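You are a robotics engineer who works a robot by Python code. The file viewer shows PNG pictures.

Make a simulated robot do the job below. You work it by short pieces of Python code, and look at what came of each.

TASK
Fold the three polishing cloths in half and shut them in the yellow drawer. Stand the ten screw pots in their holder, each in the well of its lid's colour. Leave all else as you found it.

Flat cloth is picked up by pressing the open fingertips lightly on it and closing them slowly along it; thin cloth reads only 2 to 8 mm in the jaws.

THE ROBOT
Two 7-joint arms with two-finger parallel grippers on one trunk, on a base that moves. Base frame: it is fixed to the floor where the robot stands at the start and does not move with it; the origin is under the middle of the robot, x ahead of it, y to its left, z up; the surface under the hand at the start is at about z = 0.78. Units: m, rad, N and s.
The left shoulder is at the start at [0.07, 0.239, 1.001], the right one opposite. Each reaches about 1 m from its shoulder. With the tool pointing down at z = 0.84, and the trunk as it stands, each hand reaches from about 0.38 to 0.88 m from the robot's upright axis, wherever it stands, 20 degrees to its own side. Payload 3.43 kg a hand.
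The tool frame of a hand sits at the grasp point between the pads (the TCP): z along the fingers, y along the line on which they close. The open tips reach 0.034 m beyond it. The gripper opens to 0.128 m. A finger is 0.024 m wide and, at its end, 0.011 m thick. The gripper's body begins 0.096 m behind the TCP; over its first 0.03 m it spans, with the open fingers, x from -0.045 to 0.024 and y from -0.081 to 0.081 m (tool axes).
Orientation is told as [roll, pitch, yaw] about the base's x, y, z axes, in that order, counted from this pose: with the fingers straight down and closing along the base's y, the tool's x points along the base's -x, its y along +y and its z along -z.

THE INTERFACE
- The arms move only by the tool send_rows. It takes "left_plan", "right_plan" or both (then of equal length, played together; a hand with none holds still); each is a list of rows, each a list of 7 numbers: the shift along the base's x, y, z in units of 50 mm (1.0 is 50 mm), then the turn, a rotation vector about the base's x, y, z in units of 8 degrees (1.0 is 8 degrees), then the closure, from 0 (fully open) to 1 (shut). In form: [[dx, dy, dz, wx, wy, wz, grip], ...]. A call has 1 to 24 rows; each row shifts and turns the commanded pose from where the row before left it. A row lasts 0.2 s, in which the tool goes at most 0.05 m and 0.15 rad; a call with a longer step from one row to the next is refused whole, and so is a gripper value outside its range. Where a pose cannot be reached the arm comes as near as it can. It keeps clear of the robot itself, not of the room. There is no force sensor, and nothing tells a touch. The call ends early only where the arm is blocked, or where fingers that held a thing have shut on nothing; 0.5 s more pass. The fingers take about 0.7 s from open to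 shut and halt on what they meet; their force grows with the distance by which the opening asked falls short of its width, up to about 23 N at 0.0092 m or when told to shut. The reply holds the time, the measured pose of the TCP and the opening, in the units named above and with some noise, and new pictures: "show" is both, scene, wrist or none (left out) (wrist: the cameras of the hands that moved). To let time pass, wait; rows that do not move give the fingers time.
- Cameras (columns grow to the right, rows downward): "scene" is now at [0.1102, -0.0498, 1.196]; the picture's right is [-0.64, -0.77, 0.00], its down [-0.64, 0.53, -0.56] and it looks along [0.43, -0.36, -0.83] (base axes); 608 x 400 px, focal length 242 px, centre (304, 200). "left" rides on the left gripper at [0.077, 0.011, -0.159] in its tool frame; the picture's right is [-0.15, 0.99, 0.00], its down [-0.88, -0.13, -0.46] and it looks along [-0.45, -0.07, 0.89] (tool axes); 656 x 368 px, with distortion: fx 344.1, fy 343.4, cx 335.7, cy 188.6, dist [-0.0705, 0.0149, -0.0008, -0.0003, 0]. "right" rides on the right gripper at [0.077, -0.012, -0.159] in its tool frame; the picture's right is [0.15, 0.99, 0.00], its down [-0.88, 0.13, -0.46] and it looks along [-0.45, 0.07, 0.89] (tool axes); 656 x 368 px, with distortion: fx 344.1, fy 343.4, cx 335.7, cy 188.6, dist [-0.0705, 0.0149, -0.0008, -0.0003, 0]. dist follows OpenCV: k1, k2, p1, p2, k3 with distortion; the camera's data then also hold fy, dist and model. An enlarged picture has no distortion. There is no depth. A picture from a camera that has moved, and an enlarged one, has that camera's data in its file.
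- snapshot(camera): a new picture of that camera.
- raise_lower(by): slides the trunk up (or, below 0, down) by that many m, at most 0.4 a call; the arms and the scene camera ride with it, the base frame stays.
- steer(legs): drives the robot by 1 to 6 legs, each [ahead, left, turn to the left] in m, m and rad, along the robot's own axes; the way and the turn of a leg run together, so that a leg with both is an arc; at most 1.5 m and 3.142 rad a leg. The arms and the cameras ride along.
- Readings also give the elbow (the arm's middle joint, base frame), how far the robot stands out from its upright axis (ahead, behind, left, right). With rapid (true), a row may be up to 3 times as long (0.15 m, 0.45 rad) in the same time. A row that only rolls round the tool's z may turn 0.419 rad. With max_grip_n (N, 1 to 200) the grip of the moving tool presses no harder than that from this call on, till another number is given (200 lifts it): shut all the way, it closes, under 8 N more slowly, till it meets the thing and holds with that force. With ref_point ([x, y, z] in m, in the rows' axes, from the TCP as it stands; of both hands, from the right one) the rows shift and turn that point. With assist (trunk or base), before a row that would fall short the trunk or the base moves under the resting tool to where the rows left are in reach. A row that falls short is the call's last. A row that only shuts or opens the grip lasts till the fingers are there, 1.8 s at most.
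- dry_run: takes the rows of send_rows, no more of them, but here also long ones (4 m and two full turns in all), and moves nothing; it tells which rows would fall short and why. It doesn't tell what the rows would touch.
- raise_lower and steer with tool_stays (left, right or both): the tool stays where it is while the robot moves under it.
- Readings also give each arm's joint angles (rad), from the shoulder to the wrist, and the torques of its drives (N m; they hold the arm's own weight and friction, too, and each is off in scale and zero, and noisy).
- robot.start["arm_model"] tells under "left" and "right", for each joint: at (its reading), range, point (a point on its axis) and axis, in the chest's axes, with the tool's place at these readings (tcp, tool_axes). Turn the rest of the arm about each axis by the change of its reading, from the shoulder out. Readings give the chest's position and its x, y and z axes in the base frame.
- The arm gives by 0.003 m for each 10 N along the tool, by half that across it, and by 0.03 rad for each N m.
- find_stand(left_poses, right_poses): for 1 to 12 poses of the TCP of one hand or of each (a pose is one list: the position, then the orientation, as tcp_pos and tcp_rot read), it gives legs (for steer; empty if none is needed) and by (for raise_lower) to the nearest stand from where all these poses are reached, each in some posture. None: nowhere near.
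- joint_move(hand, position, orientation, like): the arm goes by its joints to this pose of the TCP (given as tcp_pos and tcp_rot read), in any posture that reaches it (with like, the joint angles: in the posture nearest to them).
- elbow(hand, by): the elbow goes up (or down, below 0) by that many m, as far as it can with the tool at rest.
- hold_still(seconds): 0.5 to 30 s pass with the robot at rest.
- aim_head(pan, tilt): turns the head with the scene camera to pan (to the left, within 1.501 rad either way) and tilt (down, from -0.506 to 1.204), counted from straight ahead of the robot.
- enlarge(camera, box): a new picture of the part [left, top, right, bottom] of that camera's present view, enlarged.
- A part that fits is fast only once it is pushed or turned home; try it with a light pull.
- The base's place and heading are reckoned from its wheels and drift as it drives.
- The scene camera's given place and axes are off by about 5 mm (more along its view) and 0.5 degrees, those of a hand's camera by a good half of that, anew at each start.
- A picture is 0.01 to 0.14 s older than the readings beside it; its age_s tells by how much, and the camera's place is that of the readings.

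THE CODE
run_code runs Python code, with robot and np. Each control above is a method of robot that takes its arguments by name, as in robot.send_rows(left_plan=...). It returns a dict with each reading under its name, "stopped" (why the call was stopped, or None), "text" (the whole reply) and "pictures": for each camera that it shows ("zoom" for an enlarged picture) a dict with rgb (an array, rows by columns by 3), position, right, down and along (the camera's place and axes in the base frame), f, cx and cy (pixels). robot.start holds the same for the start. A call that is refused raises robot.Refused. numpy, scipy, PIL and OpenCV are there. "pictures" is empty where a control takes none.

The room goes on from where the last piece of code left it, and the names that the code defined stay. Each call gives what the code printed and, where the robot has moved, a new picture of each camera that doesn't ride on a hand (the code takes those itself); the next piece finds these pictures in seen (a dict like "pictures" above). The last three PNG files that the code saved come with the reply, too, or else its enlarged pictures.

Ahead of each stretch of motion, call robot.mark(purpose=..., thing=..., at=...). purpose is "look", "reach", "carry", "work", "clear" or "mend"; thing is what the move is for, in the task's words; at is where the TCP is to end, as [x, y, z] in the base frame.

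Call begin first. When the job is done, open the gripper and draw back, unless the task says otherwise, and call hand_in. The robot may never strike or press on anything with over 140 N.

Request:
begin()

```text
The code runs in /workdir/runs/start0.
time_s: 0.0
left_tcp_pos: [0.6456, -0.0527, 1.0044]
left_tcp_rot: [0.0, 0.002, 0.002]
left_grip_width: 0.128
left_joint angles: [2.035, 0.047, -1.695, 1.119, 2.032, -1.682, 1.07]
left_joint torques: [26.12, 4.43, 7.5, -2.74, -0.06, -0.09, 0.1]
left_elbow: [0.456, 0.228, 1.19]
right_tcp_pos: [0.4329, -0.6041, 0.9065]
right_tcp_rot: [0.0, 0.0, 0.0]
right_grip_width: 0.128
right_joint angles: [2.59, 1.504, -2.246, 1.806, 1.709, -1.887, 0.3]
right_joint torques: [9.25, -21.17, 7.21, -1.03, -0.2, -0.04, 0.03]
right_elbow: [0.116, -0.665, 1.036]
trunk travel left (down, up): [-0.481, 0.459]
robot x, y, heading: [-0.0015, 0.0005, 0.005]
stands out: [0.7, 0.3, 0.3, 0.73]
chest position: [0.0035, -0.0024, 1.0007]
chest axes: [[1.0, 0.0001, -0.0035], [-0.0001, 1.0, 0.0024], [0.0035, -0.0024, 1.0]]
head pan, tilt: [-0.696, 0.977]
at 0 s; pictures: scene
```

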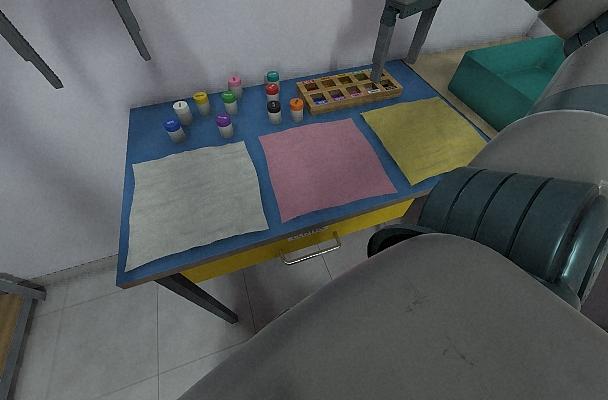

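```python
from PIL import Image
import json
print(robot.start.keys())
for k,v in robot.start.items():
    if k not in('pictures','text'): print(k,v)
p=robot.start['pictures']['scene']
print({k:v for k,v in p.items() if k!='rgb'})
l=robot.snapshot(camera='left'); r=robot.snapshot(camera='right')
Image.fromarray(l['pictures']['left']['rgb']).save('l.png')
Image.fromarray(r['pictures']['right']['rgb']).save('r.png')
print({k:v for k,v in l['pictures']['left'].items() if k!='rgb'})
z=robot.enlarge(camera='scene',box=[100,40,500,300])
Image.fromarray(z['pictures']['zoom']['rgb']).save('z.png')
print(z['pictures']['zoom']['rgb'].shape,{k:v for k,v in z['pictures']['zoom'].items() if k!='rgb'})
```

```text
dict_keys(['stopped', 'text', 'time_s', 'left_tcp_pos', 'left_tcp_rot', 'left_grip_width', 'left_joint angles', 'left_joint torques', 'left_elbow', 'right_tcp_pos', 'right_tcp_rot', 'right_grip_width', 'right_joint angles', 'right_joint torques', 'right_elbow', 'trunk travel left (down, up)', 'robot x, y, heading', 'stands out', 'chest position', 'chest axes', 'head pan, tilt', 'pictures', 'arm_model'])
stopped None
time_s 0.0
left_tcp_pos [0.6456, -0.0527, 1.0044]
left_tcp_rot [0.0, 0.002, 0.002]
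left_grip_width 0.128
left_joint angles [2.035, 0.047, -1.695, 1.119, 2.032, -1.682, 1.07]
left_joint torques [26.12, 4.43, 7.5, -2.74, -0.06, -0.09, 0.1]
left_elbow [0.456, 0.228, 1.19]
right_tcp_pos [0.4329, -0.6041, 0.9065]
right_tcp_rot [0.0, 0.0, 0.0]
right_grip_width 0.128
right_joint angles [2.59, 1.504, -2.246, 1.806, 1.709, -1.887, 0.3]
right_joint torques [9.25, -21.17, 7.21, -1.03, -0.2, -0.04, 0.03]
right_elbow [0.116, -0.665, 1.036]
trunk travel left (down, up) [-0.481, 0.459]
robot x, y, heading [-0.0015, 0.0005, 0.005]
stands out [0.7, 0.3, 0.3, 0.73]
chest position [0.0035, -0.0024, 1.0007]
chest axes [[1.0, 0.0001, -0.0035], [-0.0001, 1.0, 0.0024], [0.0035, -0.0024, 1.0]]
head pan, tilt [-0.696, 0.977]
arm_model {'left': {'at': [2.03575, 0.048, -1.69559, 1.11876, 2.03121, -1.6832, 1.06954], 'range': [[-1.15192, 2.96706], [-0.40143, 2.56563], [-2.56563, 2.56563], [0.03491, 2.51327], [-2.86234, 2.86234], [-2.00713, 2.00713], [-3.00197, 3.00197]], 'point': [[0.0665, 0.1657, 0.0002], [0.0665, 0.2419, 0.0], [0.181, 0.2482, 0.058], [0.4515, 0.2305, 0.1904], [0.5277, 0.1523, 0.2176], [0.6372, -0.0469, 0.2447], [0.6375, -0.0471, 0.1897]], 'axis': [[0.0, -1.0, 0.0024], [-0.4516, 0.0022, 0.8922], [-0.8912, -0.049, -0.4509], [0.4428, 0.1222, -0.8883], [-0.478, 0.8703, -0.1186], [-0.8763, -0.4817, -0.0028], [-0.0055, 0.0043, 1.0]], 'slides': [False, False, False, False, False, False, False], 'tcp': [0.6385, -0.0479, 0.0087], 'tool_axes': [[-1.0, -0.0013, -0.0055], [-0.0013, 1.0, -0.0043], [0.0055, -0.0043, -1.0]]}, 'right': {'at': [2.58955, 1.50465, -2.24606, 1.80572, 1.70798, -1.88705, 0.30055], 'range': [[-1.15192, 2.96706], [-0.40143, 2.56563], [-2.56563, 2.56563], [0.03491, 2.51327], [-2.86234, 2.86234], [-2.00713, 2.00713], [-3.00197, 3.00197]], 'point': [[0.0665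, -0.1609, 0.001], [0.0665, -0.237, 0.0012], [0.0709, -0.3652, 0.0087], [0.1119, -0.6627, 0.0374], [0.2177, -0.6635, 0.0758], [0.425, -0.5987, 0.1481], [0.4253, -0.5989, 0.0931]], 'axis': [[0.0, -1.0, 0.0024], [0.8533, -0.0013, -0.5214], [0.0344, -0.9977, 0.0587], [-0.3409, 0.0435, 0.9391], [0.9057, 0.2831, 0.3156], [0.2964, -0.9551, 0.0063], [0.0064, -0.0046, -1.0]], 'slides': [False, False, False, False, False, False, False], 'tcp': [0.4265, -0.5998, -0.0879], 'tool_axes': [[-1.0, -0.0003, -0.0064], [-0.0003, 1.0, -0.0046], [0.0064, -0.0046, -1.0]]}}
{'position': array([ 0.1102, -0.0498,  1.196 ]), 'right': array([-6.417e-01, -7.670e-01,  4.000e-04]), 'down': array([-0.638 ,  0.5335, -0.5552]), 'along': array([ 0.4256, -0.3565, -0.8317]), 'f': 242.0, 'cx': 304.0, 'cy': 200.0, 'age_s': 0.091}
{'position': array([ 0.5678, -0.0414,  1.1643]), 'right': array([1.461e-01, 9.893e-01, 3.000e-04]), 'down': array([ 0.8815, -0.1302,  0.4538]), 'along': array([ 0.449 , -0.0661, -0.8911]), 'f': 344.1, 'cx': 335.7, 'cy': 188.6, 'fy': 343.4, 'dist': array([-0.0705,  0.0149, -0.0008, -0.0003,  0.    ]), 'model': 'radial', 'age_s': 0.107}
(400, 608, 3) {'position': array([ 0.1102, -0.0498,  1.196 ]), 'right': array([-6.417e-01, -7.670e-01,  4.000e-04]), 'down': array([-0.638 ,  0.5335, -0.5552]), 'along': array([ 0.4256, -0.3565, -0.8317]), 'f': 367.9, 'cx': 310.1, 'cy': 245.6, 'age_s': 0.091}
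at 0 s; pictures: l.png, r.png, z.png
```

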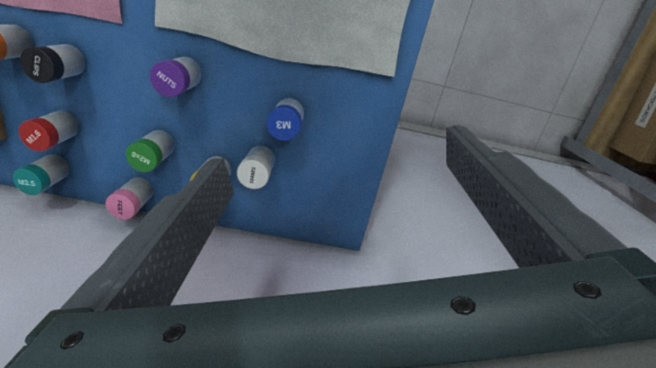

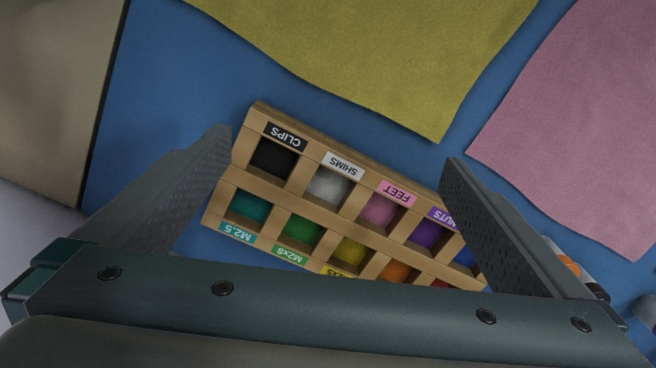

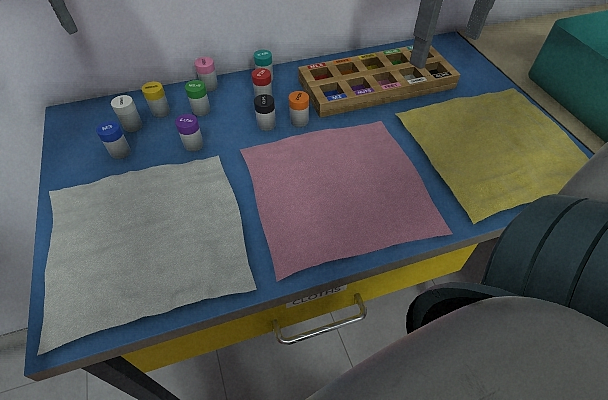

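```python
import cv2
def ray(p,u,v):
    if 'dist' in p and p.get('dist') is not None:
        K=np.array([[p['f'],0,p['cx']],[0,p['fy'],p['cy']],[0,0,1]])
        x,y=cv2.undistortPoints(np.array([[[u,v]]],float),K,np.array(p['dist']))[0,0]
    else:
        x=(u-p['cx'])/p['f']; y=(v-p['cy'])/p['f']
    d=np.array(p['along'])+x*np.array(p['right'])+y*np.array(p['down'])
    return np.array(p['position']),d/np.linalg.norm(d)
def onz(p,u,v,z):
    o,d=ray(p,u,v); return o+d*(z-o[2])/d[2]
def proj(p,X):
    X=np.atleast_2d(np.array(X,float))-p['position']
    c=np.stack([X@p['right'],X@p['down'],X@p['along']],1)
    x=c[:,0]/c[:,2]; y=c[:,1]/c[:,2]
    if 'dist' in p:
        k1,k2,p1,p2,k3=p['dist']; r2=x*x+y*y; s=1+k1*r2+k2*r2*r2
        x,y=x*s+2*p1*x*y+p2*(r2+2*x*x), y*s+p1*(r2+2*y*y)+2*p2*x*y
        return np.stack([p['cx']+p['f']*x,p['cy']+p['fy']*y],1)
    return np.stack([p['cx']+p['f']*x,p['cy']+p['f']*y],1)
def tri(obs):
    A=np.zeros((3,3));b=np.zeros(3)
    for p,u,v in obs:
        o,d=ray(p,u,v); M=np.eye(3)-np.outer(d,d); A+=M;b+=M@o
    X=np.linalg.solve(A,b)
    res=[np.linalg.norm(np.cross(X-ray(p,u,v)[0],ray(p,u,v)[1])) for p,u,v in obs]
    return X,np.round(res,4)
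def save(p,n,s=1):
    im=Image.fromarray(p['rgb'])
    if s!=1: im=im.resize((int(im.width*s),int(im.height*s)),Image.LANCZOS)
    im.save(n)
def zoom(cam,box,n=None,s=1):
    z=robot.enlarge(camera=cam,box=box)['pictures']['zoom']
    if n: save(z,n,s)
    return z
np.set_printoptions(precision=4,suppress=True)
S0=robot.start['pictures']['scene']; L0=l['pictures']['left']; R0=r['pictures']['right']
zA=zoom('scene',[150,55,320,165],'zA.png',1.5)
zB=zoom('scene',[285,50,420,135],'zB.png',1.5)
zC=zoom('scene',[160,170,440,330],'zC.png',1.5)
for u,v in [(117,286),(130,108),(402,60),(490,137)]:
    print(u,v,onz(S0,u,v,0.78))
```

```text
117 286 [0.391  0.1223 0.78  ]
130 108 [ 0.867  -0.0551  0.78  ]
402 60 [ 0.5462 -0.8452  0.78  ]
490 137 [ 0.1698 -0.7069  0.78  ]
at 0 s; pictures: zA.png, zB.png, zC.png
```

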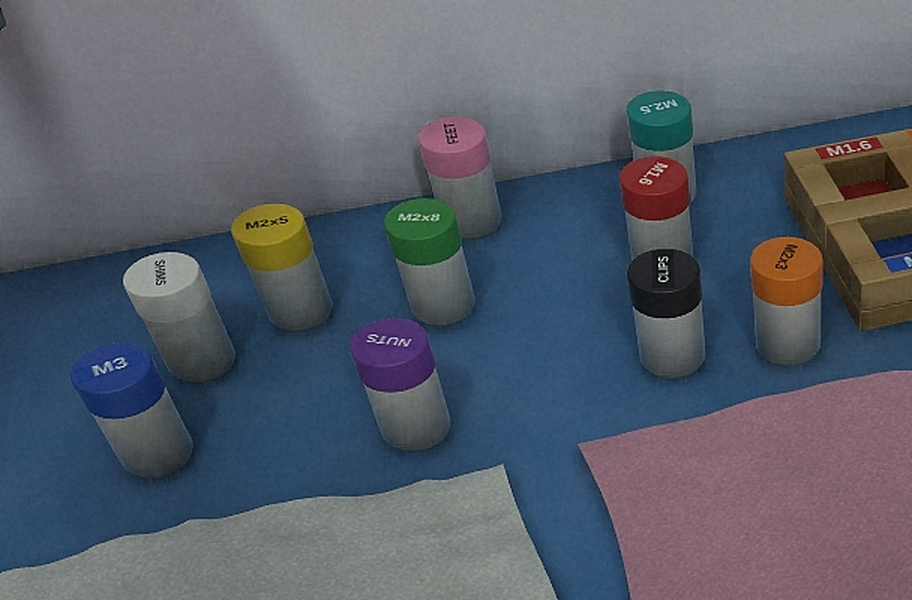

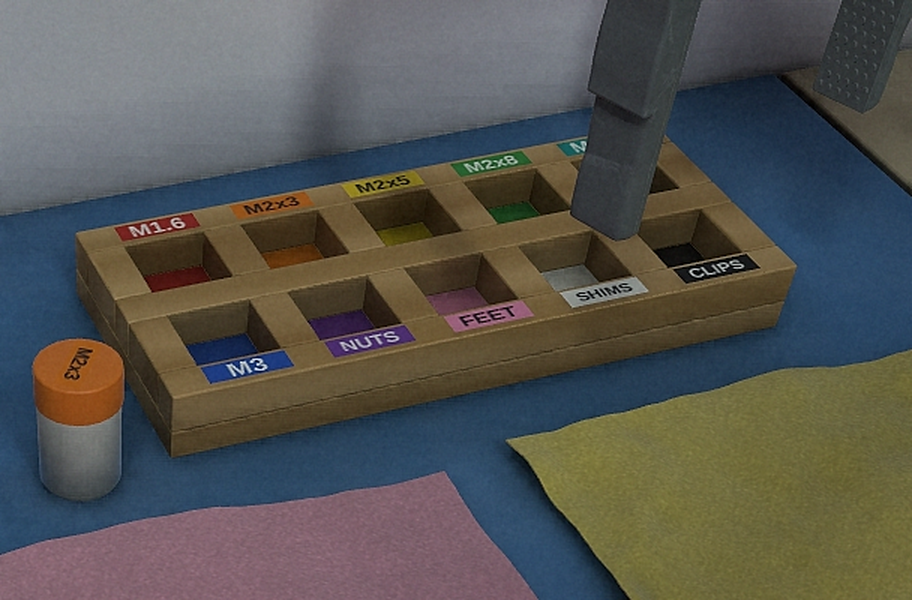

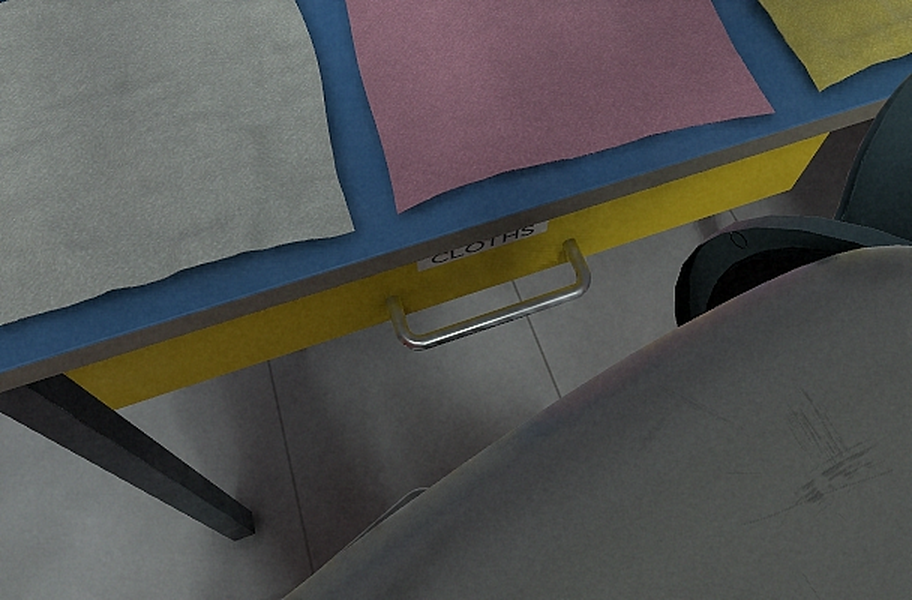

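```python
zL=zoom('left',[0,20,400,245],'zL.png',1.5)
zR=zoom('right',[190,90,520,300],'zR.png',1.5)
zL2=zoom('left',[300,0,656,260],'zL2.png',1.5)
print(zL['rgb'].shape,zR['rgb'].shape,zL2['rgb'].shape)
```

```text
(373, 656, 3) (373, 656, 3) (373, 656, 3)
at 0 s; pictures: zL.png, zR.png, zL2.png
```

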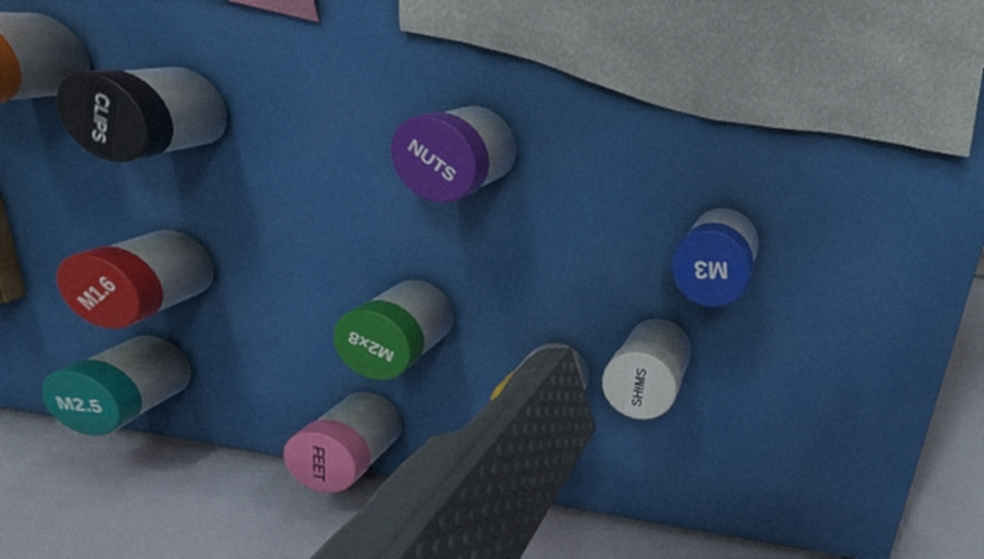

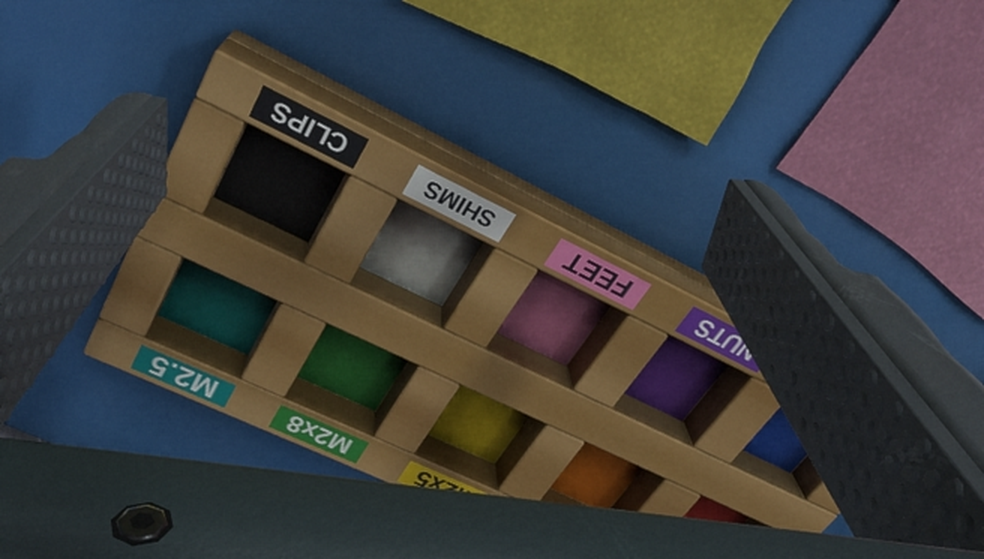

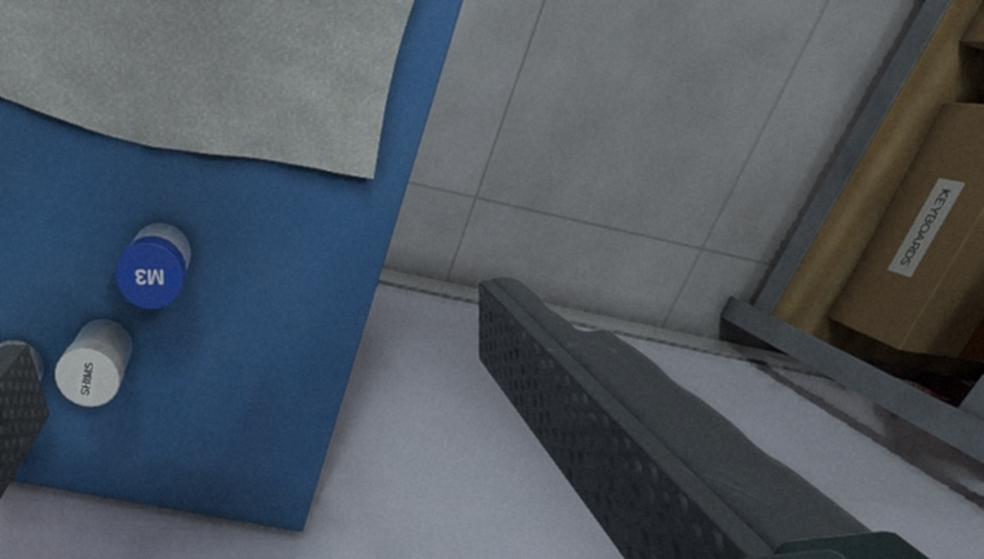

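```python
def P(z,u,v,s=1.5): return (z,(u+0.5)/s-0.5,(v+0.5)/s-0.5)
A={'blue':(111,365),'white':(162,273),'yellow':(267,222),'green':(420,217),'pink':(453,134),'purple':(390,339),'teal':(659,106),'red':(654,173),'black':(663,269),'orange':(786,256)}
B={'blue':(711,271),'white':(639,387),'green':(371,346),'pink':(320,464),'purple':(432,160),'teal':(79,405),'red':(97,293),'black':(101,118)}
for k in B:
    print(k,*tri([P(zA,*A[k]),P(zL,*B[k])]))
print('white cloth corner',*tri([P(zA,504,464),P(zL,401,31)]))
print('pink cloth corner',*tri([P(zA,579,444),P(zL,319,22)]))
print('table BL',*tri([(S0,130,108),P(zL2,304,531)]))
print('yellow corner',*tri([P(zB,506,440),P(zR,708,145)]))
print('pink corner',*tri([P(zB,444,472),P(zR,777,168)]))
print('holder FR top',*tri([P(zB,797,265),P(zR,217,47)]))
for n,a,b in [('CLIPS',(717,268),(309,126)),('SHIMS',(603,292),(459,203)),('FEET',(487,316),(597,275)),('M2x8',(491,162),(319,434))]:
    print(n,*tri([P(zB,*a),P(zR,*b)]))
```

```text
blue [ 0.657  -0.1077  0.8331] [0.0008 0.0008]
white [ 0.7061 -0.1522  0.8317] [0.0006 0.0006]
green [ 0.6688 -0.2652  0.8318] [0.0001 0.0001]
pink [ 0.7241 -0.3158  0.8298] [0. 0.]
purple [ 0.5961 -0.2083  0.8329] [0.0005 0.0005]
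teal [ 0.677  -0.4112  0.831 ] [0.0005 0.0005]
red [ 0.628  -0.3727  0.8314] [0.0001 0.0001]
black [ 0.5619 -0.3304  0.832 ] [0.0003 0.0003]
white cloth corner [ 0.5474 -0.2248  0.786 ] [0.0002 0.0002]
pink cloth corner [ 0.5389 -0.2593  0.7838] [0.0003 0.0003]
table BL [ 0.8574 -0.0528  0.7851] [0.0022 0.0022]
yellow corner [ 0.438  -0.5152  0.7902] [0.0025 0.0025]
pink corner [ 0.4442 -0.4881  0.7849] [0.0024 0.0024]
holder FR top [ 0.424  -0.6701  0.8089] [0.0026 0.0026]
CLIPS [ 0.4432 -0.6419  0.81  ] [0.0027 0.0027]
SHIMS [ 0.4619 -0.5936  0.8097] [0.0022 0.0022]
FEET [ 0.4806 -0.5453  0.8098] [0.002 0.002]
M2x8 [ 0.5563 -0.6286  0.8117] [0.0019 0.0019]
at 0 s; pictures: none, as the robot has not moved
```

```python
zW=zoom('scene',[100,30,500,300])
zD=zoom('scene',[105,220,245,312],'zD.png',1.5)
zE=zoom('scene',[380,20,608,220],'zE.png',1.5)
def ortho(pics,O,ang,vr,ur,z,res=0.001,grid=0.05):
    ev=np.array([np.cos(ang),np.sin(ang),0]); eu=np.array([-np.sin(ang),np.cos(ang),0])
    vs=np.arange(vr[1],vr[0],-res); us=np.arange(ur[1],ur[0],-res)
    V,U=np.meshgrid(vs,us,indexing='ij')
    X=np.array([O[0],O[1],z])+V[...,None]*ev+U[...,None]*eu
    out=np.zeros(V.shape+(3,),np.uint8)
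    for p in pics:
        uv=proj(p,X.reshape(-1,3)).reshape(V.shape+(2,)).astype(np.float32)
        h,w=p['rgb'].shape[:2]
        fr=((X-p['position'])@p['along'])
        m=(uv[...,0]>=0)&(uv[...,0]<w-1)&(uv[...,1]>=0)&(uv[...,1]<h-1)&(fr>0.3*np.linalg.norm(X-p['position'],axis=-1))
        im=cv2.remap(p['rgb'],uv[...,0],uv[...,1],cv2.INTER_CUBIC)
        out[m]=im[m]
    out=np.clip(out.astype(float)*1.35,0,255).astype(np.uint8)
    if grid:
        ov=out.copy()
        for g in np.arange(np.ceil(vr[0]/grid)*grid,vr[1],grid):
            y=int(round((vr[1]-g)/res)); cv2.line(ov,(0,y),(ov.shape[1],y),(255,255,255),1); cv2.putText(out,'%.2f'%g,(2,y-2),0,0.38,(255,255,0),1);cv2.putText(ov,'%.2f'%g,(2,y-2),0,0.38,(255,255,0),1)
        for g in np.arange(np.ceil(ur[0]/grid)*grid,ur[1],grid):
            x=int(round((ur[1]-g)/res)); cv2.line(ov,(x,0),(x,ov.shape[0]),(255,255,255),1); cv2.putText(out,'%.2f'%g,(x+2,11),0,0.38,(255,255,0),1);cv2.putText(ov,'%.2f'%g,(x+2,11),0,0.38,(255,255,0),1)
        out=cv2.addWeighted(out,0.75,ov,0.25,0)
    return out
o=ortho([S0,zW],(0,0),np.radians(-21.3),(0.2,0.9),(-0.85,0.35),0.783)
Image.fromarray(o).save('o.png')
print('shelf',onz(S0,45,293,0.0), onz(*P(zL2,722,340),0.0))
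print('leg',onz(*P(zC,245,538),0))
```

```text
shelf [1.1022 0.716  0.    ] [1.1446 0.7241 0.    ]
leg [0.4151 0.0928 0.    ]
at 0 s; pictures: zD.png, zE.png, o.png
```

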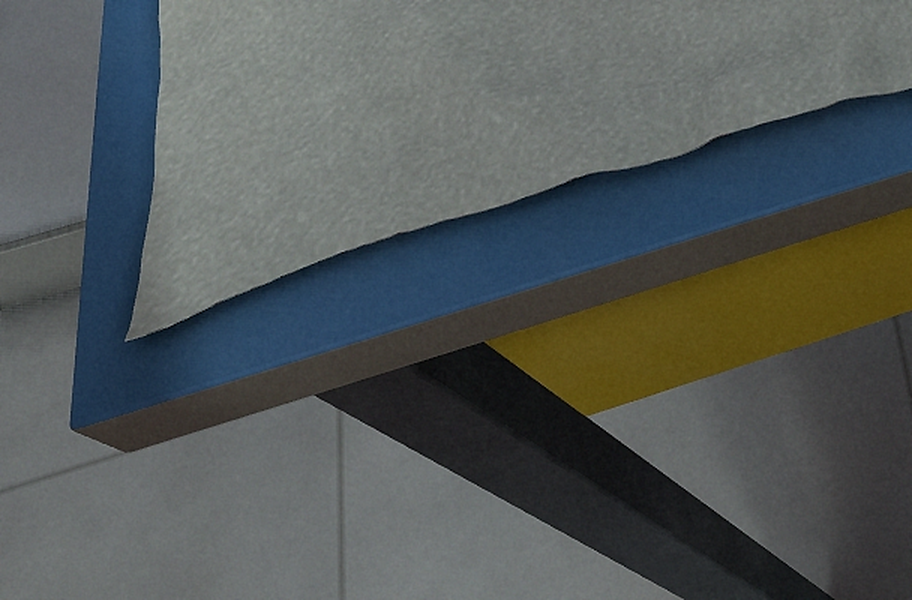

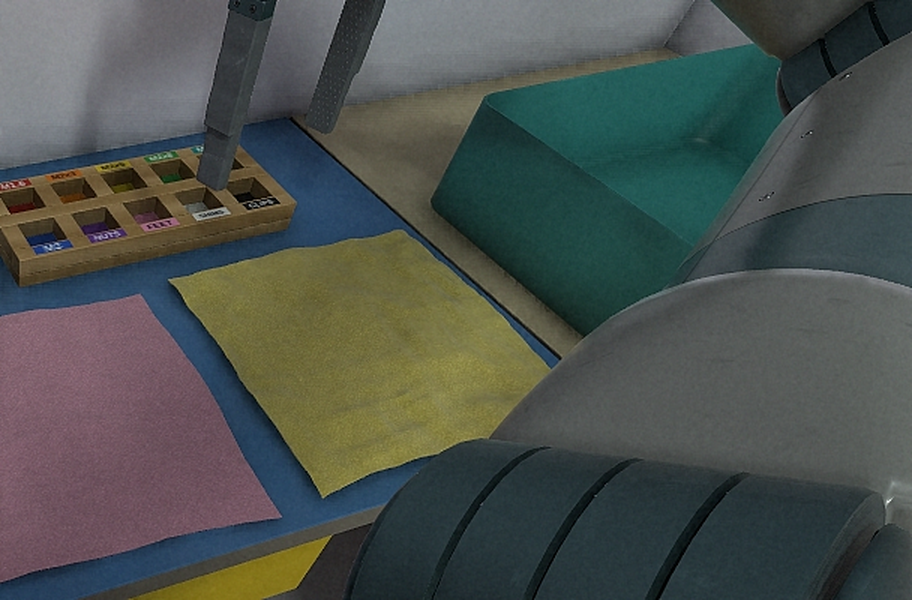

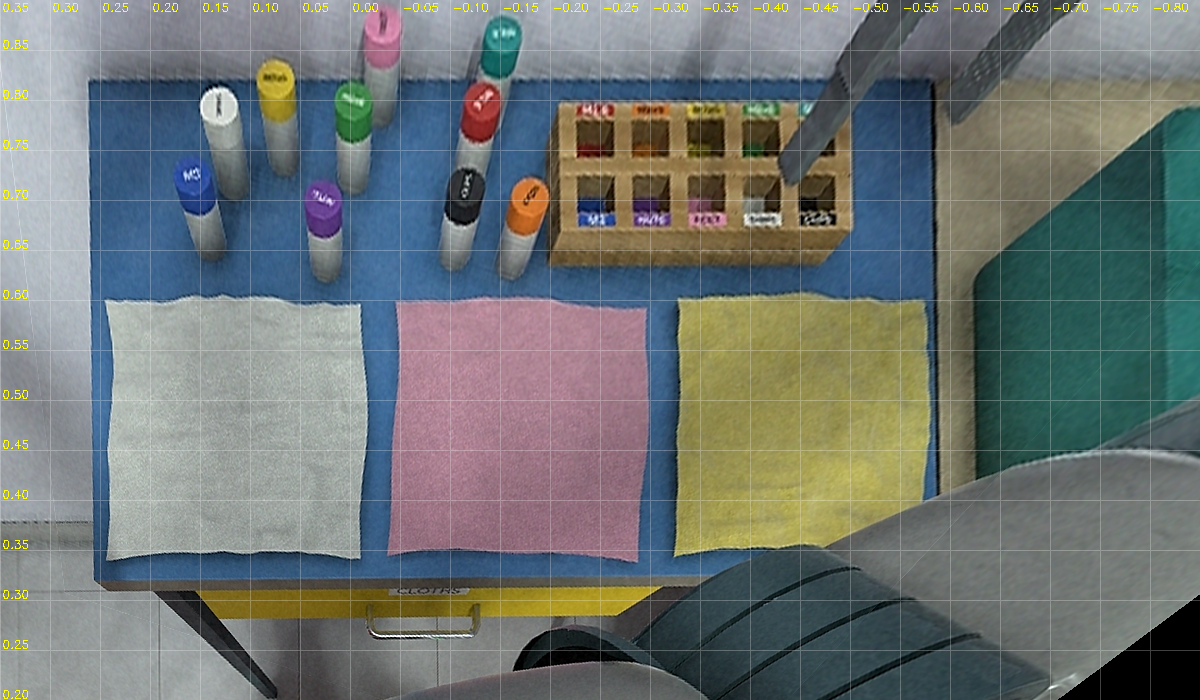

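```python
from scipy.spatial.transform import Rotation as Rot, Slerp
R0m=np.diag([-1.,1,-1])
ST=dict(robot.start)
def rpy2R(r): return Rot.from_euler('xyz',r)
def cur(h): return np.array(ST[h+'_tcp_pos'],float), rpy2R(ST[h+'_tcp_rot'])
def row(p0,r0,p1,r1,g):
    return list((np.array(p1)-p0)/0.05)+list((r1*r0.inv()).as_rotvec()/np.radians(8))+[float(g)]
def dry(**kw):
    a={}
    for h,poses in kw.items():
        p,r=cur(h); rows=[]
        for q,e in poses:
            r1=e if isinstance(e,Rot) else rpy2R(np.radians(e))
            rows.append(row(p,r,q,r1,0)); p,r=np.array(q,float),r1
        a[h+'_plan']=rows
    return robot.dry_run(**a)
d=dry(right=[([0.5,-0.1,0.9],[0,0,90]),([0.5,0.05,0.70],[0,0,90]),([0.35,0.05,0.70],[0,0,90]),([0.30,0.05,0.70],[0,0,90]),([0.25,0.05,0.70],[0,0,90])])
print(d['text']); print(d.keys())
d=dry(left=[([0.5,0.1,0.9],[0,0,-90]),([0.5,0.08,0.70],[0,0,-90]),([0.35,0.08,0.70],[0,0,-90]),([0.30,0.08,0.70],[0,0,-90]),([0.25,0.08,0.70],[0,0,-90])])
print(d['text'])
for sx in (0.66,0.70,0.74):
    d=dry(left=[([0.55,0.2,0.95],[0,0,-90]),([sx,0.385,0.815],[0,0,-90]),([0.4,0.2,0.9],[0,0,-90]),([0.4,0.2,0.7],[0,0,-90])],right=[([0.55,-0.1,0.95],[0,0,90]),([sx,0.18,0.815],[0,0,90]),([0.4,0,0.9],[0,0,90]),([0.4,0,0.7],[0,0,90])])
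    print(sx,d['text'])
```

```text
every row is in reach
dict_keys(['stopped', 'text', 'every row is in reach', 'pictures'])
left hand would fall short: row 4, 5 (row 4: joint 4 at its end (1 is at the shoulder); short by 0.031 m and 0.0 rad; the last pose is in reach with the trunk moved by 0.15 m; with assist the robot looks for a place from which the rows are in reach)
0.66 every row is in reach
0.7 every row is in reach
0.74 right hand would fall short: row 2 (row 2: joint 2 at its end (1 is at the shoulder); short by 0.032 m and 0.0 rad; another posture of the arm reaches the last pose; with assist the robot looks for a place from which the rows are in reach)
at 0 s; pictures: scene
```

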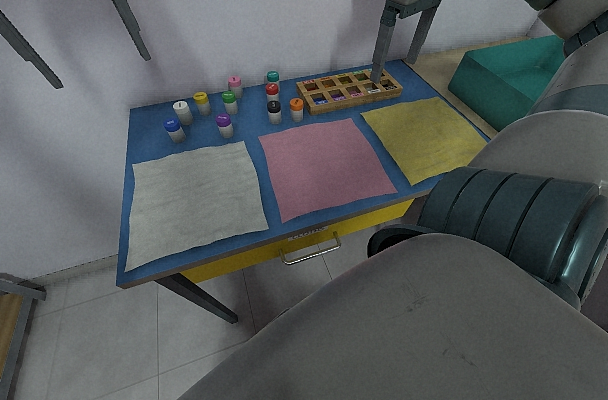

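```python
CMD={}
GR={'left':0.0,'right':0.0}
def upd(res):
    for k,v in res.items():
        if k not in('pictures','text','stopped'): ST[k]=v
    return res
def sync():
    for h in('left','right'): CMD[h]=cur(h)
sync()
def E(yaw,roll=0,pitch=0): return rpy2R(np.radians([roll,pitch,yaw]))
def dense(h,wps,blend=0.04):
    # wps: list of (pos,Rot,grip) ; returns dense samples with rounded corners
    p0,r0=CMD[h]; K=[(np.array(p0,float),r0,GR[h])]
    for w in wps:
        p=K[-1][0] if w[0] is None else np.array(w[0],float)
        r=K[-1][1] if len(w)<2 or w[1] is None else w[1]
        g=K[-1][2] if len(w)<3 or w[2] is None else w[2]
        K.append((p,r,g))
    n=len(K)-1; M=200
    t=np.linspace(0,n,n*M+1)
    Pk=np.array([k[0] for k in K]); Pp=np.stack([np.interp(t,range(n+1),Pk[:,i]) for i in range(3)],1)
    for i in range(1,n):
        la=np.linalg.norm(Pk[i]-Pk[i-1]); lb=np.linalg.norm(Pk[i+1]-Pk[i])
        if la<1e-4 or lb<1e-4: continue
        bl=blend[i-1] if isinstance(blend,(list,tuple)) else blend
        if bl<=0: continue
        fa=min(0.5,bl/la); fb=min(0.5,bl/lb)
        a=Pk[i]+(Pk[i-1]-Pk[i])*fa; b=Pk[i]+(Pk[i+1]-Pk[i])*fb
        m=(t>=i-fa)&(t<=i+fb); tt=t[m]
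        s=np.where(tt<i,0.5*(tt-(i-fa))/fa,0.5+0.5*(tt-i)/fb)[:,None]
        Pp[m]=(1-s)**2*a+2*s*(1-s)*Pk[i]+s*s*b
    Rr=Slerp(range(n+1),Rot.concatenate([k[1] for k in K]))(t)
    G=np.interp(t,range(n+1),[k[2] for k in K])
    return t,Pp,Rr,G
def plan(left=None,right=None,v=0.04,w=0.13,blend=0.04,ease=2,gv=0.3):
    # v may be a list per segment (m per row); both hands need the same number of waypoints
    D={h:dense(h,x,blend) for h,x in(('left',left),('right',right)) if x}
    N=max(len(d[0]) for d in D.values()); assert all(len(d[0])==N for d in D.values())
    t=list(D.values())[0][0]
    vv=np.array(v,float)[np.minimum(t[:-1].astype(int),len(v)-1)] if isinstance(v,(list,tuple)) else v
    c=np.zeros(N-1)+1e-9
    for t,Pp,Rr,G in D.values():
        c=np.maximum.reduce([c,np.linalg.norm(np.diff(Pp,axis=0),axis=1)/vv,(Rr[1:]*Rr[:-1].inv()).magnitude()/w,np.abs(np.diff(G))/gv])
    C=np.concatenate([[0],np.cumsum(c)])
    n=1
    while True:
        wt=np.minimum(1,np.minimum(np.arange(1,n+1),np.arange(n,0,-1))/max(ease,1))
        if wt.sum()>=C[-1]-1e-6: break
        n+=1
    s=np.cumsum(wt)/wt.sum()*C[-1]
    ti=np.interp(s,C,t); ti[-1]=t[-1]
    out={}
    for h,(t,Pp,Rr,G) in D.items():
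        pp=np.stack([np.interp(ti,t,Pp[:,i]) for i in range(3)],1); rr=Slerp(t,Rr)(ti); gg=np.interp(ti,t,G)
        out[h]=[(pp[i],rr[i],gg[i]) for i in range(n)]
    return out
def torows(pl):
    a={}
    for h,ps in pl.items():
        p,r=CMD[h]; rows=[]
        for q,r1,g in ps:
            rows.append([float(x) for x in row(p,r,q,r1,np.clip(g,0,1))]); p,r=q,r1
        a[h+'_plan']=rows
    return a
def check(pl):
    n=len(list(pl.values())[0]); k=int(np.ceil(n/24))
    idx=sorted(set(list(range(k-1,n,k))+[n-1]))[-24:]
    return robot.dry_run(**torows({h:[ps[i] for i in idx] for h,ps in pl.items()}))['text']
def show(res=None):
    for h in('left','right'):
        p,r=cur(h); print(h,'tcp',p,'rpy',np.round(np.degrees(ST[h+'_tcp_rot']),1),'err mm',np.round((p-CMD[h][0])*1000,1),'w',ST[h+'_grip_width'],'q',ST[h+'_joint angles'],'tau',ST[h+'_joint torques'])
    print('t',ST['time_s'],'base',ST['robot x, y, heading'],'chest',ST['chest position'])
def run(pl,quiet=False,**kw):
    n=len(list(pl.values())[0]); k=int(np.ceil(n/24)); m=int(np.ceil(n/k))
    for i in range(0,n,m):
        part={h:ps[i:i+m] for h,ps in pl.items()}
        res=upd(robot.send_rows(**torows(part),**kw))
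        for h,ps in part.items(): CMD[h]=(ps[-1][0],ps[-1][1]); GR[h]=float(ps[-1][2])
        if res['stopped'] or 'short' in res['text']:
            print('STOPPED',res['text']); sync(); break
    if not quiet: show()
    return res
def go(left=None,right=None,chk=True,quiet=False,kw={},**pk):
    pl=plan(left,right,**pk)
    if chk:
        t=check(pl)
        if not t.startswith('every row'):
            print('DRY:',t); raise RuntimeError('out of reach')
    return run(pl,quiet,**kw)
def snap(c,n=None,s=1):
    r=robot.snapshot(camera=c); p=r['pictures'][c]
    if n: save(p,n,s)
    return p
def leg(x,y,th):
    x0,y0,t0=ST['robot x, y, heading']; d=np.array([x-x0,y-y0]); c,s=np.cos(t0),np.sin(t0)
    d=np.array([c*d[0]+s*d[1],-s*d[0]+c*d[1]]); a=th-t0
    if abs(a)>1e-4:
        V=np.array([[np.sin(a),-(1-np.cos(a))],[1-np.cos(a),np.sin(a)]])/a; d=np.linalg.solve(V,d)
    return [float(d[0]),float(d[1]),float(a)]
ANG=np.radians(-21.3)
def T(v,u,z): return np.array([v*np.cos(ANG)-u*np.sin(ANG),v*np.sin(ANG)+u*np.cos(ANG),z])
def Ti(X): return np.array([X[0]*np.cos(ANG)+X[1]*np.sin(ANG),-X[0]*np.sin(ANG)+X[1]*np.cos(ANG),X[2]])
robot.mark(purpose='reach',thing='yellow drawer',at=[0.47,-0.2,0.95])
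res=go(left=[([0.62,0.36,0.99],E(-90))],right=[([0.45,-0.45,0.97],E(30)),([0.47,-0.2,0.95],E(90))],v=0.045,blend=0.1) if False else None
pl=plan(left=[([0.635,0.1,1.0],E(-35)),([0.62,0.36,0.99],E(-90))],right=[([0.445,-0.45,0.95],E(35)),([0.47,-0.2,0.95],E(90))],v=0.045,blend=0.1)
print(len(pl['left']),check(pl))
run(pl)
b=T(0.32-0.54,-0.165,0)
robot.mark(purpose='reach',thing='yellow drawer',at=list(T(0.25,-0.365,0.95)))
res=upd(robot.steer(legs=[leg(b[0],b[1],ANG)])); sync()
print(res['text'],b)
robot.mark(purpose='look',thing='yellow drawer',at=list(cur('right')[0]))
res=upd(robot.aim_head(pan=0,tilt=0.85)); print(res['text'])
```

```text
14 every row is in reach
left tcp [0.6186 0.3608 0.9904] rpy [  0.   -0.2 -90.1] err mm [-1.4  0.8  0.4] w 0.128 q [2.012, 0.857, -1.641, 1.52, 1.852, -1.841, -0.88] tau [21.85, -4.51, 8.92, -0.92, -0.02, -0.13, 0.12]
right tcp [ 0.4688 -0.1993  0.9517] rpy [ 0.2  0.  89.8] err mm [-1.2  0.7  1.7] w 0.128 q [2.279, 0.752, -1.913, 2.115, 2.087, -1.464, -0.321] tau [17.56, -5.84, 6.08, -4.47, -0.19, -0.07, 0.11]
t 4.1 base [-0.0015, 0.0005, 0.005] chest [0.0038, 0.0003, 1.0]
time_s: 6.5
left_tcp_pos: [0.443, 0.0405, 0.9917]
left_tcp_rot: [0.002, -0.004, -1.939]
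left_grip_width: 0.128
left_joint angles: [2.014, 0.857, -1.641, 1.518, 1.852, -1.843, -0.881]
left_joint torques: [20.73, -5.12, 8.49, -1.71, -0.23, 0.01, 0.04]
left_elbow: [0.254, 0.307, 1.129]
right_tcp_pos: [0.1021, -0.4288, 0.9519]
right_tcp_rot: [0.002, 0.0, 1.201]
right_grip_width: 0.128
right_joint angles: [2.279, 0.752, -1.913, 2.115, 2.087, -1.464, -0.321]
right_joint torques: [16.7, -6.18, 5.81, -5.75, -0.22, 0.12, -0.03]
right_elbow: [-0.137, -0.669, 1.209]
trunk travel left (down, up): [-0.48, 0.46]
robot x, y, heading: [-0.2624, -0.0752, -0.367]
stands out: [0.7, 0.3, 0.62, 0.59]
chest position: [-0.2604, -0.0756, 1.0]
chest axes: [[0.9336, -0.3583, -0.0032], [0.3583, 0.9336, -0.0001], [0.003, -0.0011, 1.0]]
head pan, tilt: [-0.696, 0.977] [-0.2649 -0.0738  0.    ]
time_s: 7.9
left_tcp_pos: [0.4439, 0.0407, 0.9907]
left_tcp_rot: [0.0, -0.005, -1.939]
left_grip_width: 0.128
left_joint angles: [2.012, 0.857, -1.641, 1.518, 1.852, -1.843, -0.881]
left_joint torques: [21.35, -4.61, 8.78, -1.21, -0.06, -0.07, 0.1]
left_elbow: [0.254, 0.307, 1.129]
right_tcp_pos: [0.1031, -0.4288, 0.9515]
right_tcp_rot: [0.003, 0.0, 1.201]
right_grip_width: 0.128
right_joint angles: [2.278, 0.752, -1.913, 2.115, 2.087, -1.464, -0.323]
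right_joint torques: [17.04, -6.5, 6.7, -4.25, -0.21, -0.03, 0.14]
right_elbow: [-0.137, -0.669, 1.209]
trunk travel left (down, up): [-0.48, 0.46]
robot x, y, heading: [-0.2625, -0.0752, -0.367]
stands out: [0.7, 0.3, 0.62, 0.59]
chest position: [-0.2598, -0.0756, 0.9999]
chest axes: [[0.9337, -0.358, -0.0038], [0.358, 0.9337, -0.0004], [0.0037, -0.001, 1.0]]
head pan, tilt: [-0.002, 0.85]
at 8 s; pictures: scene
```

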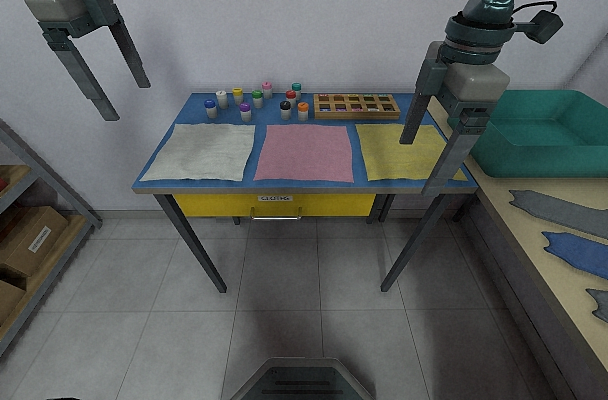

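```python
S1=snap('scene'); L1=snap('left','l.png',1.4); R1=snap('right','r.png',1.4)
zH=zoom('scene',[225,170,335,240],'zH.png',1.5)
zW1=zoom('scene',[125,60,485,240])
```

```text
at 8 s; pictures: l.png, r.png, zH.png
```

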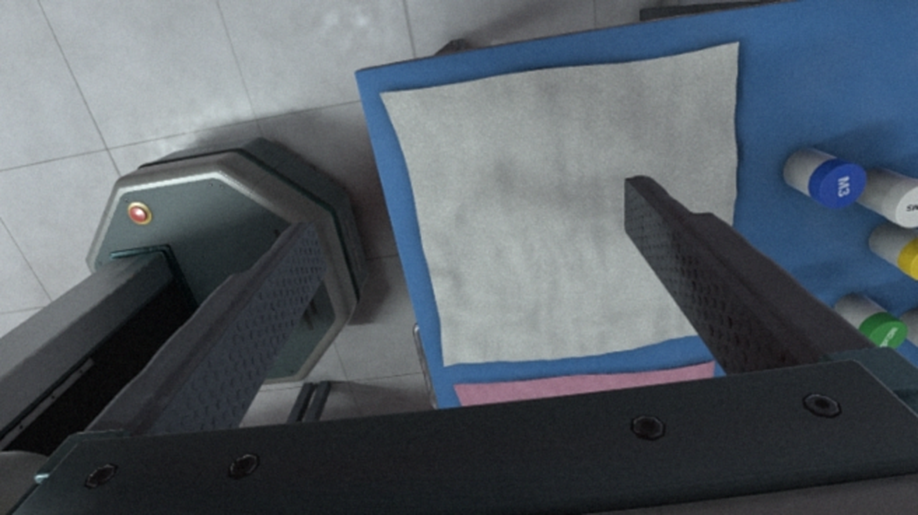

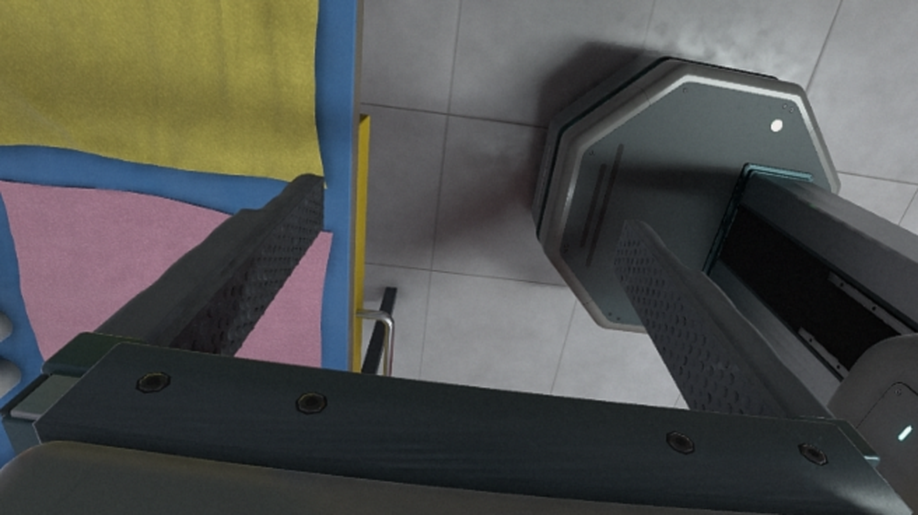

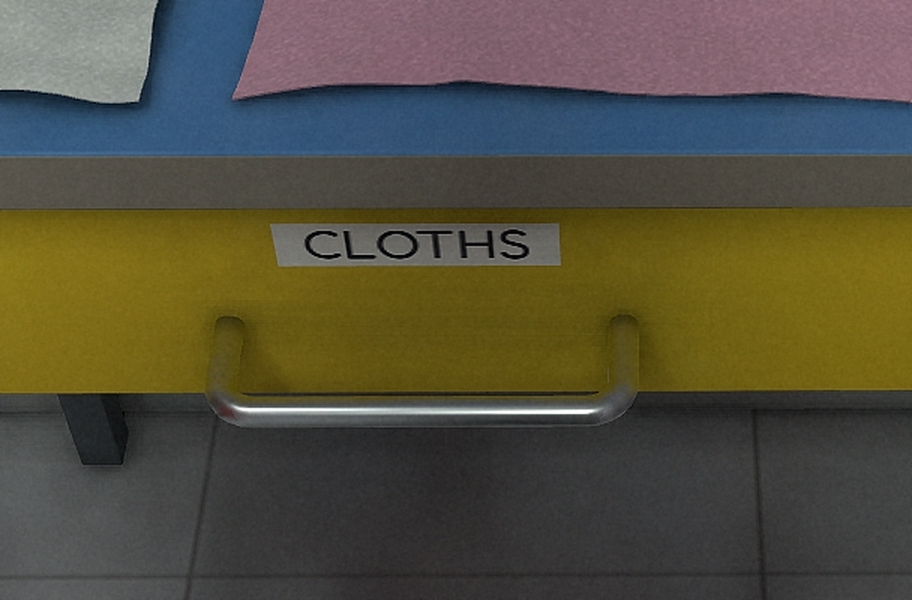

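```python
zHR=zoom('right',[200,190,340,280],'zHR.png',1.5)
o=ortho([S1,zW1],(0,0),ANG,(0.2,0.9),(-0.75,0.35),0.783)
Image.fromarray(o).save('o.png')
oL=ortho([L1],(0,0),ANG,(0.25,0.8),(-0.15,0.35),0.783)
oR=ortho([R1],(0,0),ANG,(0.25,0.8),(-0.65,-0.05),0.783)
Image.fromarray(np.hstack([oL,oR])).save('o2.png')
```

```text
at 8 s; pictures: zHR.png, o.png, o2.png
```

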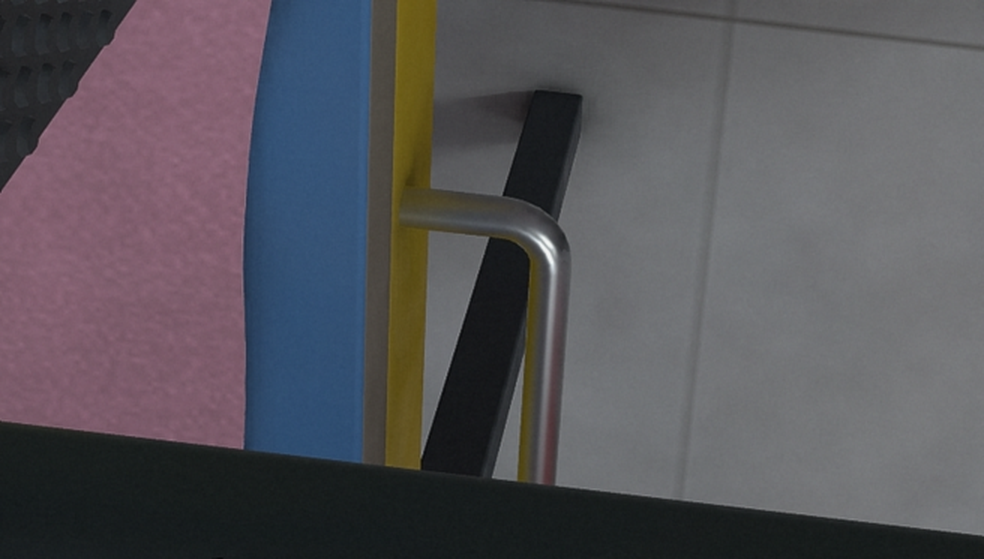

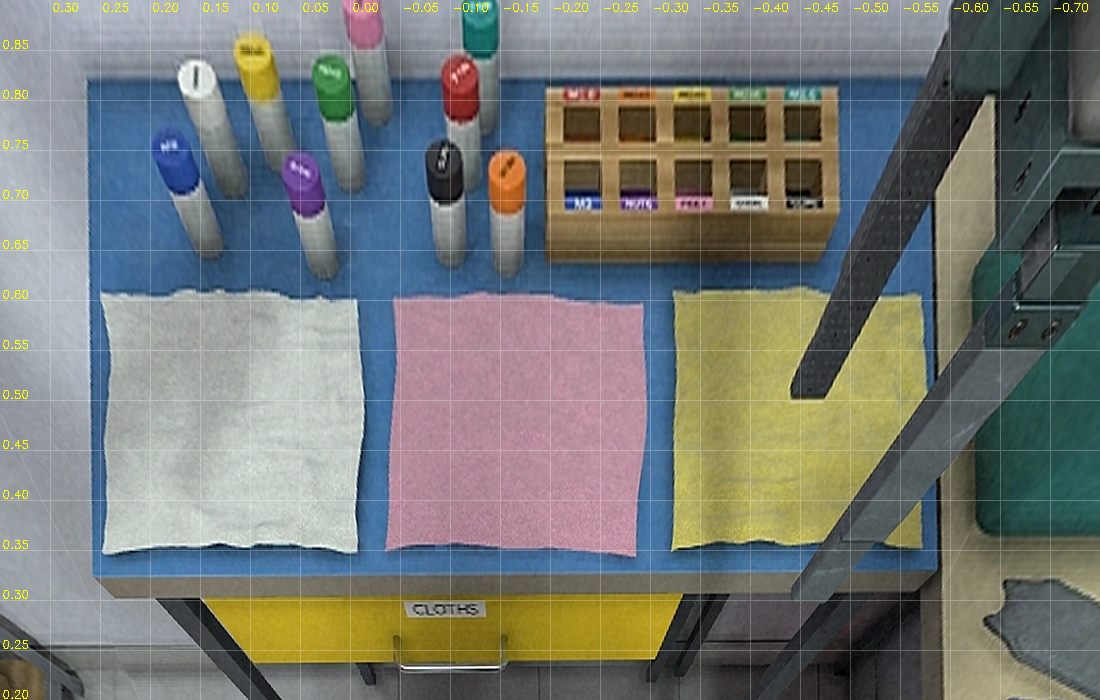

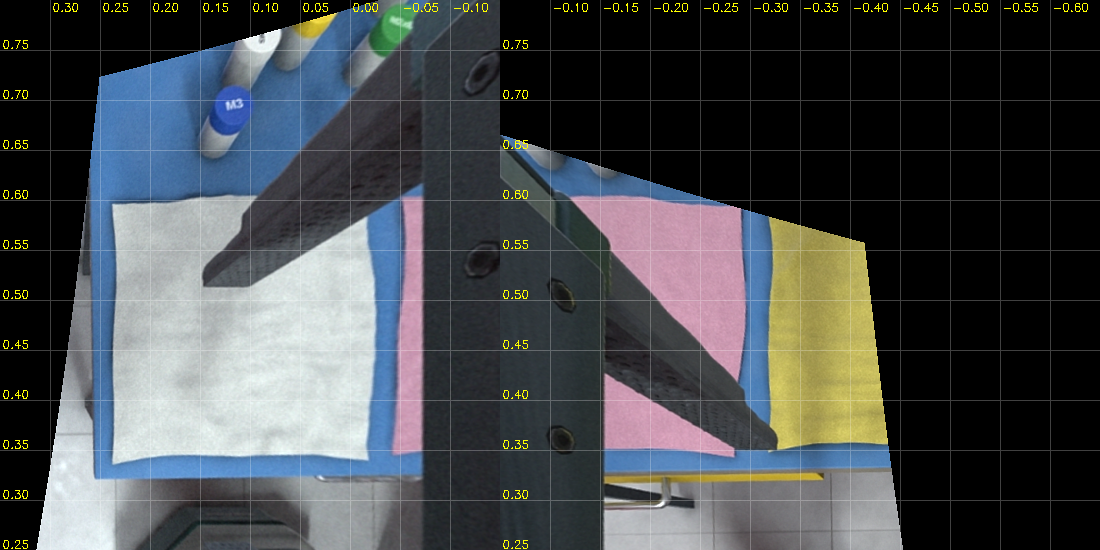

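```python
X,e=tri([P(zH,624,324),P(zHR,406,207)]); print('root',Ti(X),e)
X,e=tri([P(zH,622,409),P(zHR,554,217)]); print('corner',Ti(X),e); zh=X[2]
for u,v in [(221,409),(420,410),(622,409)]: print(Ti(onz(*P(zH,u,v),zh)))
for u,v in [(548,300),(538,470)]: print(Ti(onz(*P(zHR,u,v),zh)))
def onv(p,u,v,vv):
    o,d=ray(p,u,v); o=Ti(o); d=Ti(d); return o+d*(vv-o[0])/d[0]
print('edge',Ti(onz(*P(zHR,368,200),0.781)),Ti(onz(*P(zHR,362,450),0.781)),Ti(onz(*P(zH,420,156),0.781)))
print('top underside',onv(*P(zH,420,208),0.328),'front bottom',onv(*P(zH,420,392),0.338))
print('front corners',onv(S1,186,216,0.338),onv(S1,368,215,0.338))
print('white corners',[Ti(tri([(S1,*a),P(L1,*b,1.4)])[0]) for a,b in [((139.5,181),(380,93)),((242,181),(443,366)),((174.5,124),(739,42))]])
print('table corner',Ti(tri([(S1,132,187),P(L1,356,71,1.4)])[0]))
```

```text
root [ 0.338  -0.152   0.6902] [0.0003 0.0003]
corner [ 0.3038 -0.1523  0.6882] [0.0004 0.0004]
[ 0.3036 -0.0233  0.6882]
[ 0.3035 -0.0872  0.6882]
[ 0.3042 -0.152   0.6882]
[ 0.3032 -0.1283  0.6882]
[ 0.3019 -0.0751  0.6882]
edge [ 0.3293 -0.2142  0.781 ] [ 0.3285 -0.155   0.781 ] [ 0.327  -0.0934  0.781 ]
top underside [ 0.328  -0.0913  0.7573] front bottom [ 0.338  -0.0812  0.6524]
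front corners [0.338  0.1764 0.6511] [ 0.338  -0.3445  0.6589]
white corners [array([0.3382, 0.2387, 0.7909]), array([ 0.3406, -0.0112,  0.7902]), array([0.5895, 0.2403, 0.7941])]
table corner [0.3238 0.2548 0.7842]
at 8 s; pictures: none, as the robot has not moved
```

```python
zF=zoom('scene',[340,0,608,200],'zF.png',1.6)
zF2=zoom('scene',[0,0,200,130],'zF2.png',1.6)
def toolpts(h,pts):
    p,r=cur(h); return p+(r.as_matrix()@R0m@np.array(pts,float).T).T
def ontool(h,p,u,v,ax,val):
    o,d=ray(p,u,v); q,r=cur(h); M=r.as_matrix()@R0m
    o=M.T@(o-q); d=M.T@d; return o+d*(val-o[ax])/d[ax]
# side profile of right hand (plane tool x=-0.012)
q,r=cur('right'); M=r.as_matrix()@R0m
ys=np.arange(-0.12,0.12,0.0004); zs=np.arange(-0.2,0.05,0.0004)
Z,Y=np.meshgrid(zs,ys,indexing='ij')
X=q+np.stack([np.full_like(Y,-0.012),Y,Z],-1)@M.T
uv=proj(zF,X.reshape(-1,3)).reshape(Y.shape+(2,)).astype(np.float32)
im=cv2.remap(zF['rgb'],uv[...,0],uv[...,1],cv2.INTER_CUBIC); im=np.clip(im*1.6,0,255).astype(np.uint8)
for g in np.arange(-0.1,0.11,0.02):
    x=int((g+0.12)/0.0004); cv2.line(im,(x,0),(x,im.shape[0]),(255,255,0),1)
for g in np.arange(-0.2,0.05,0.02):
    y=int((g+0.2)/0.0004); cv2.line(im,(0,y),(20,y),(255,255,0),1); cv2.putText(im,'%.2f'%g,(22,y+4),0,0.4,(255,0,0),1)
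Image.fromarray(im).save('o.png')
```

```text
at 8 s; pictures: zF.png, zF2.png, o.png
```

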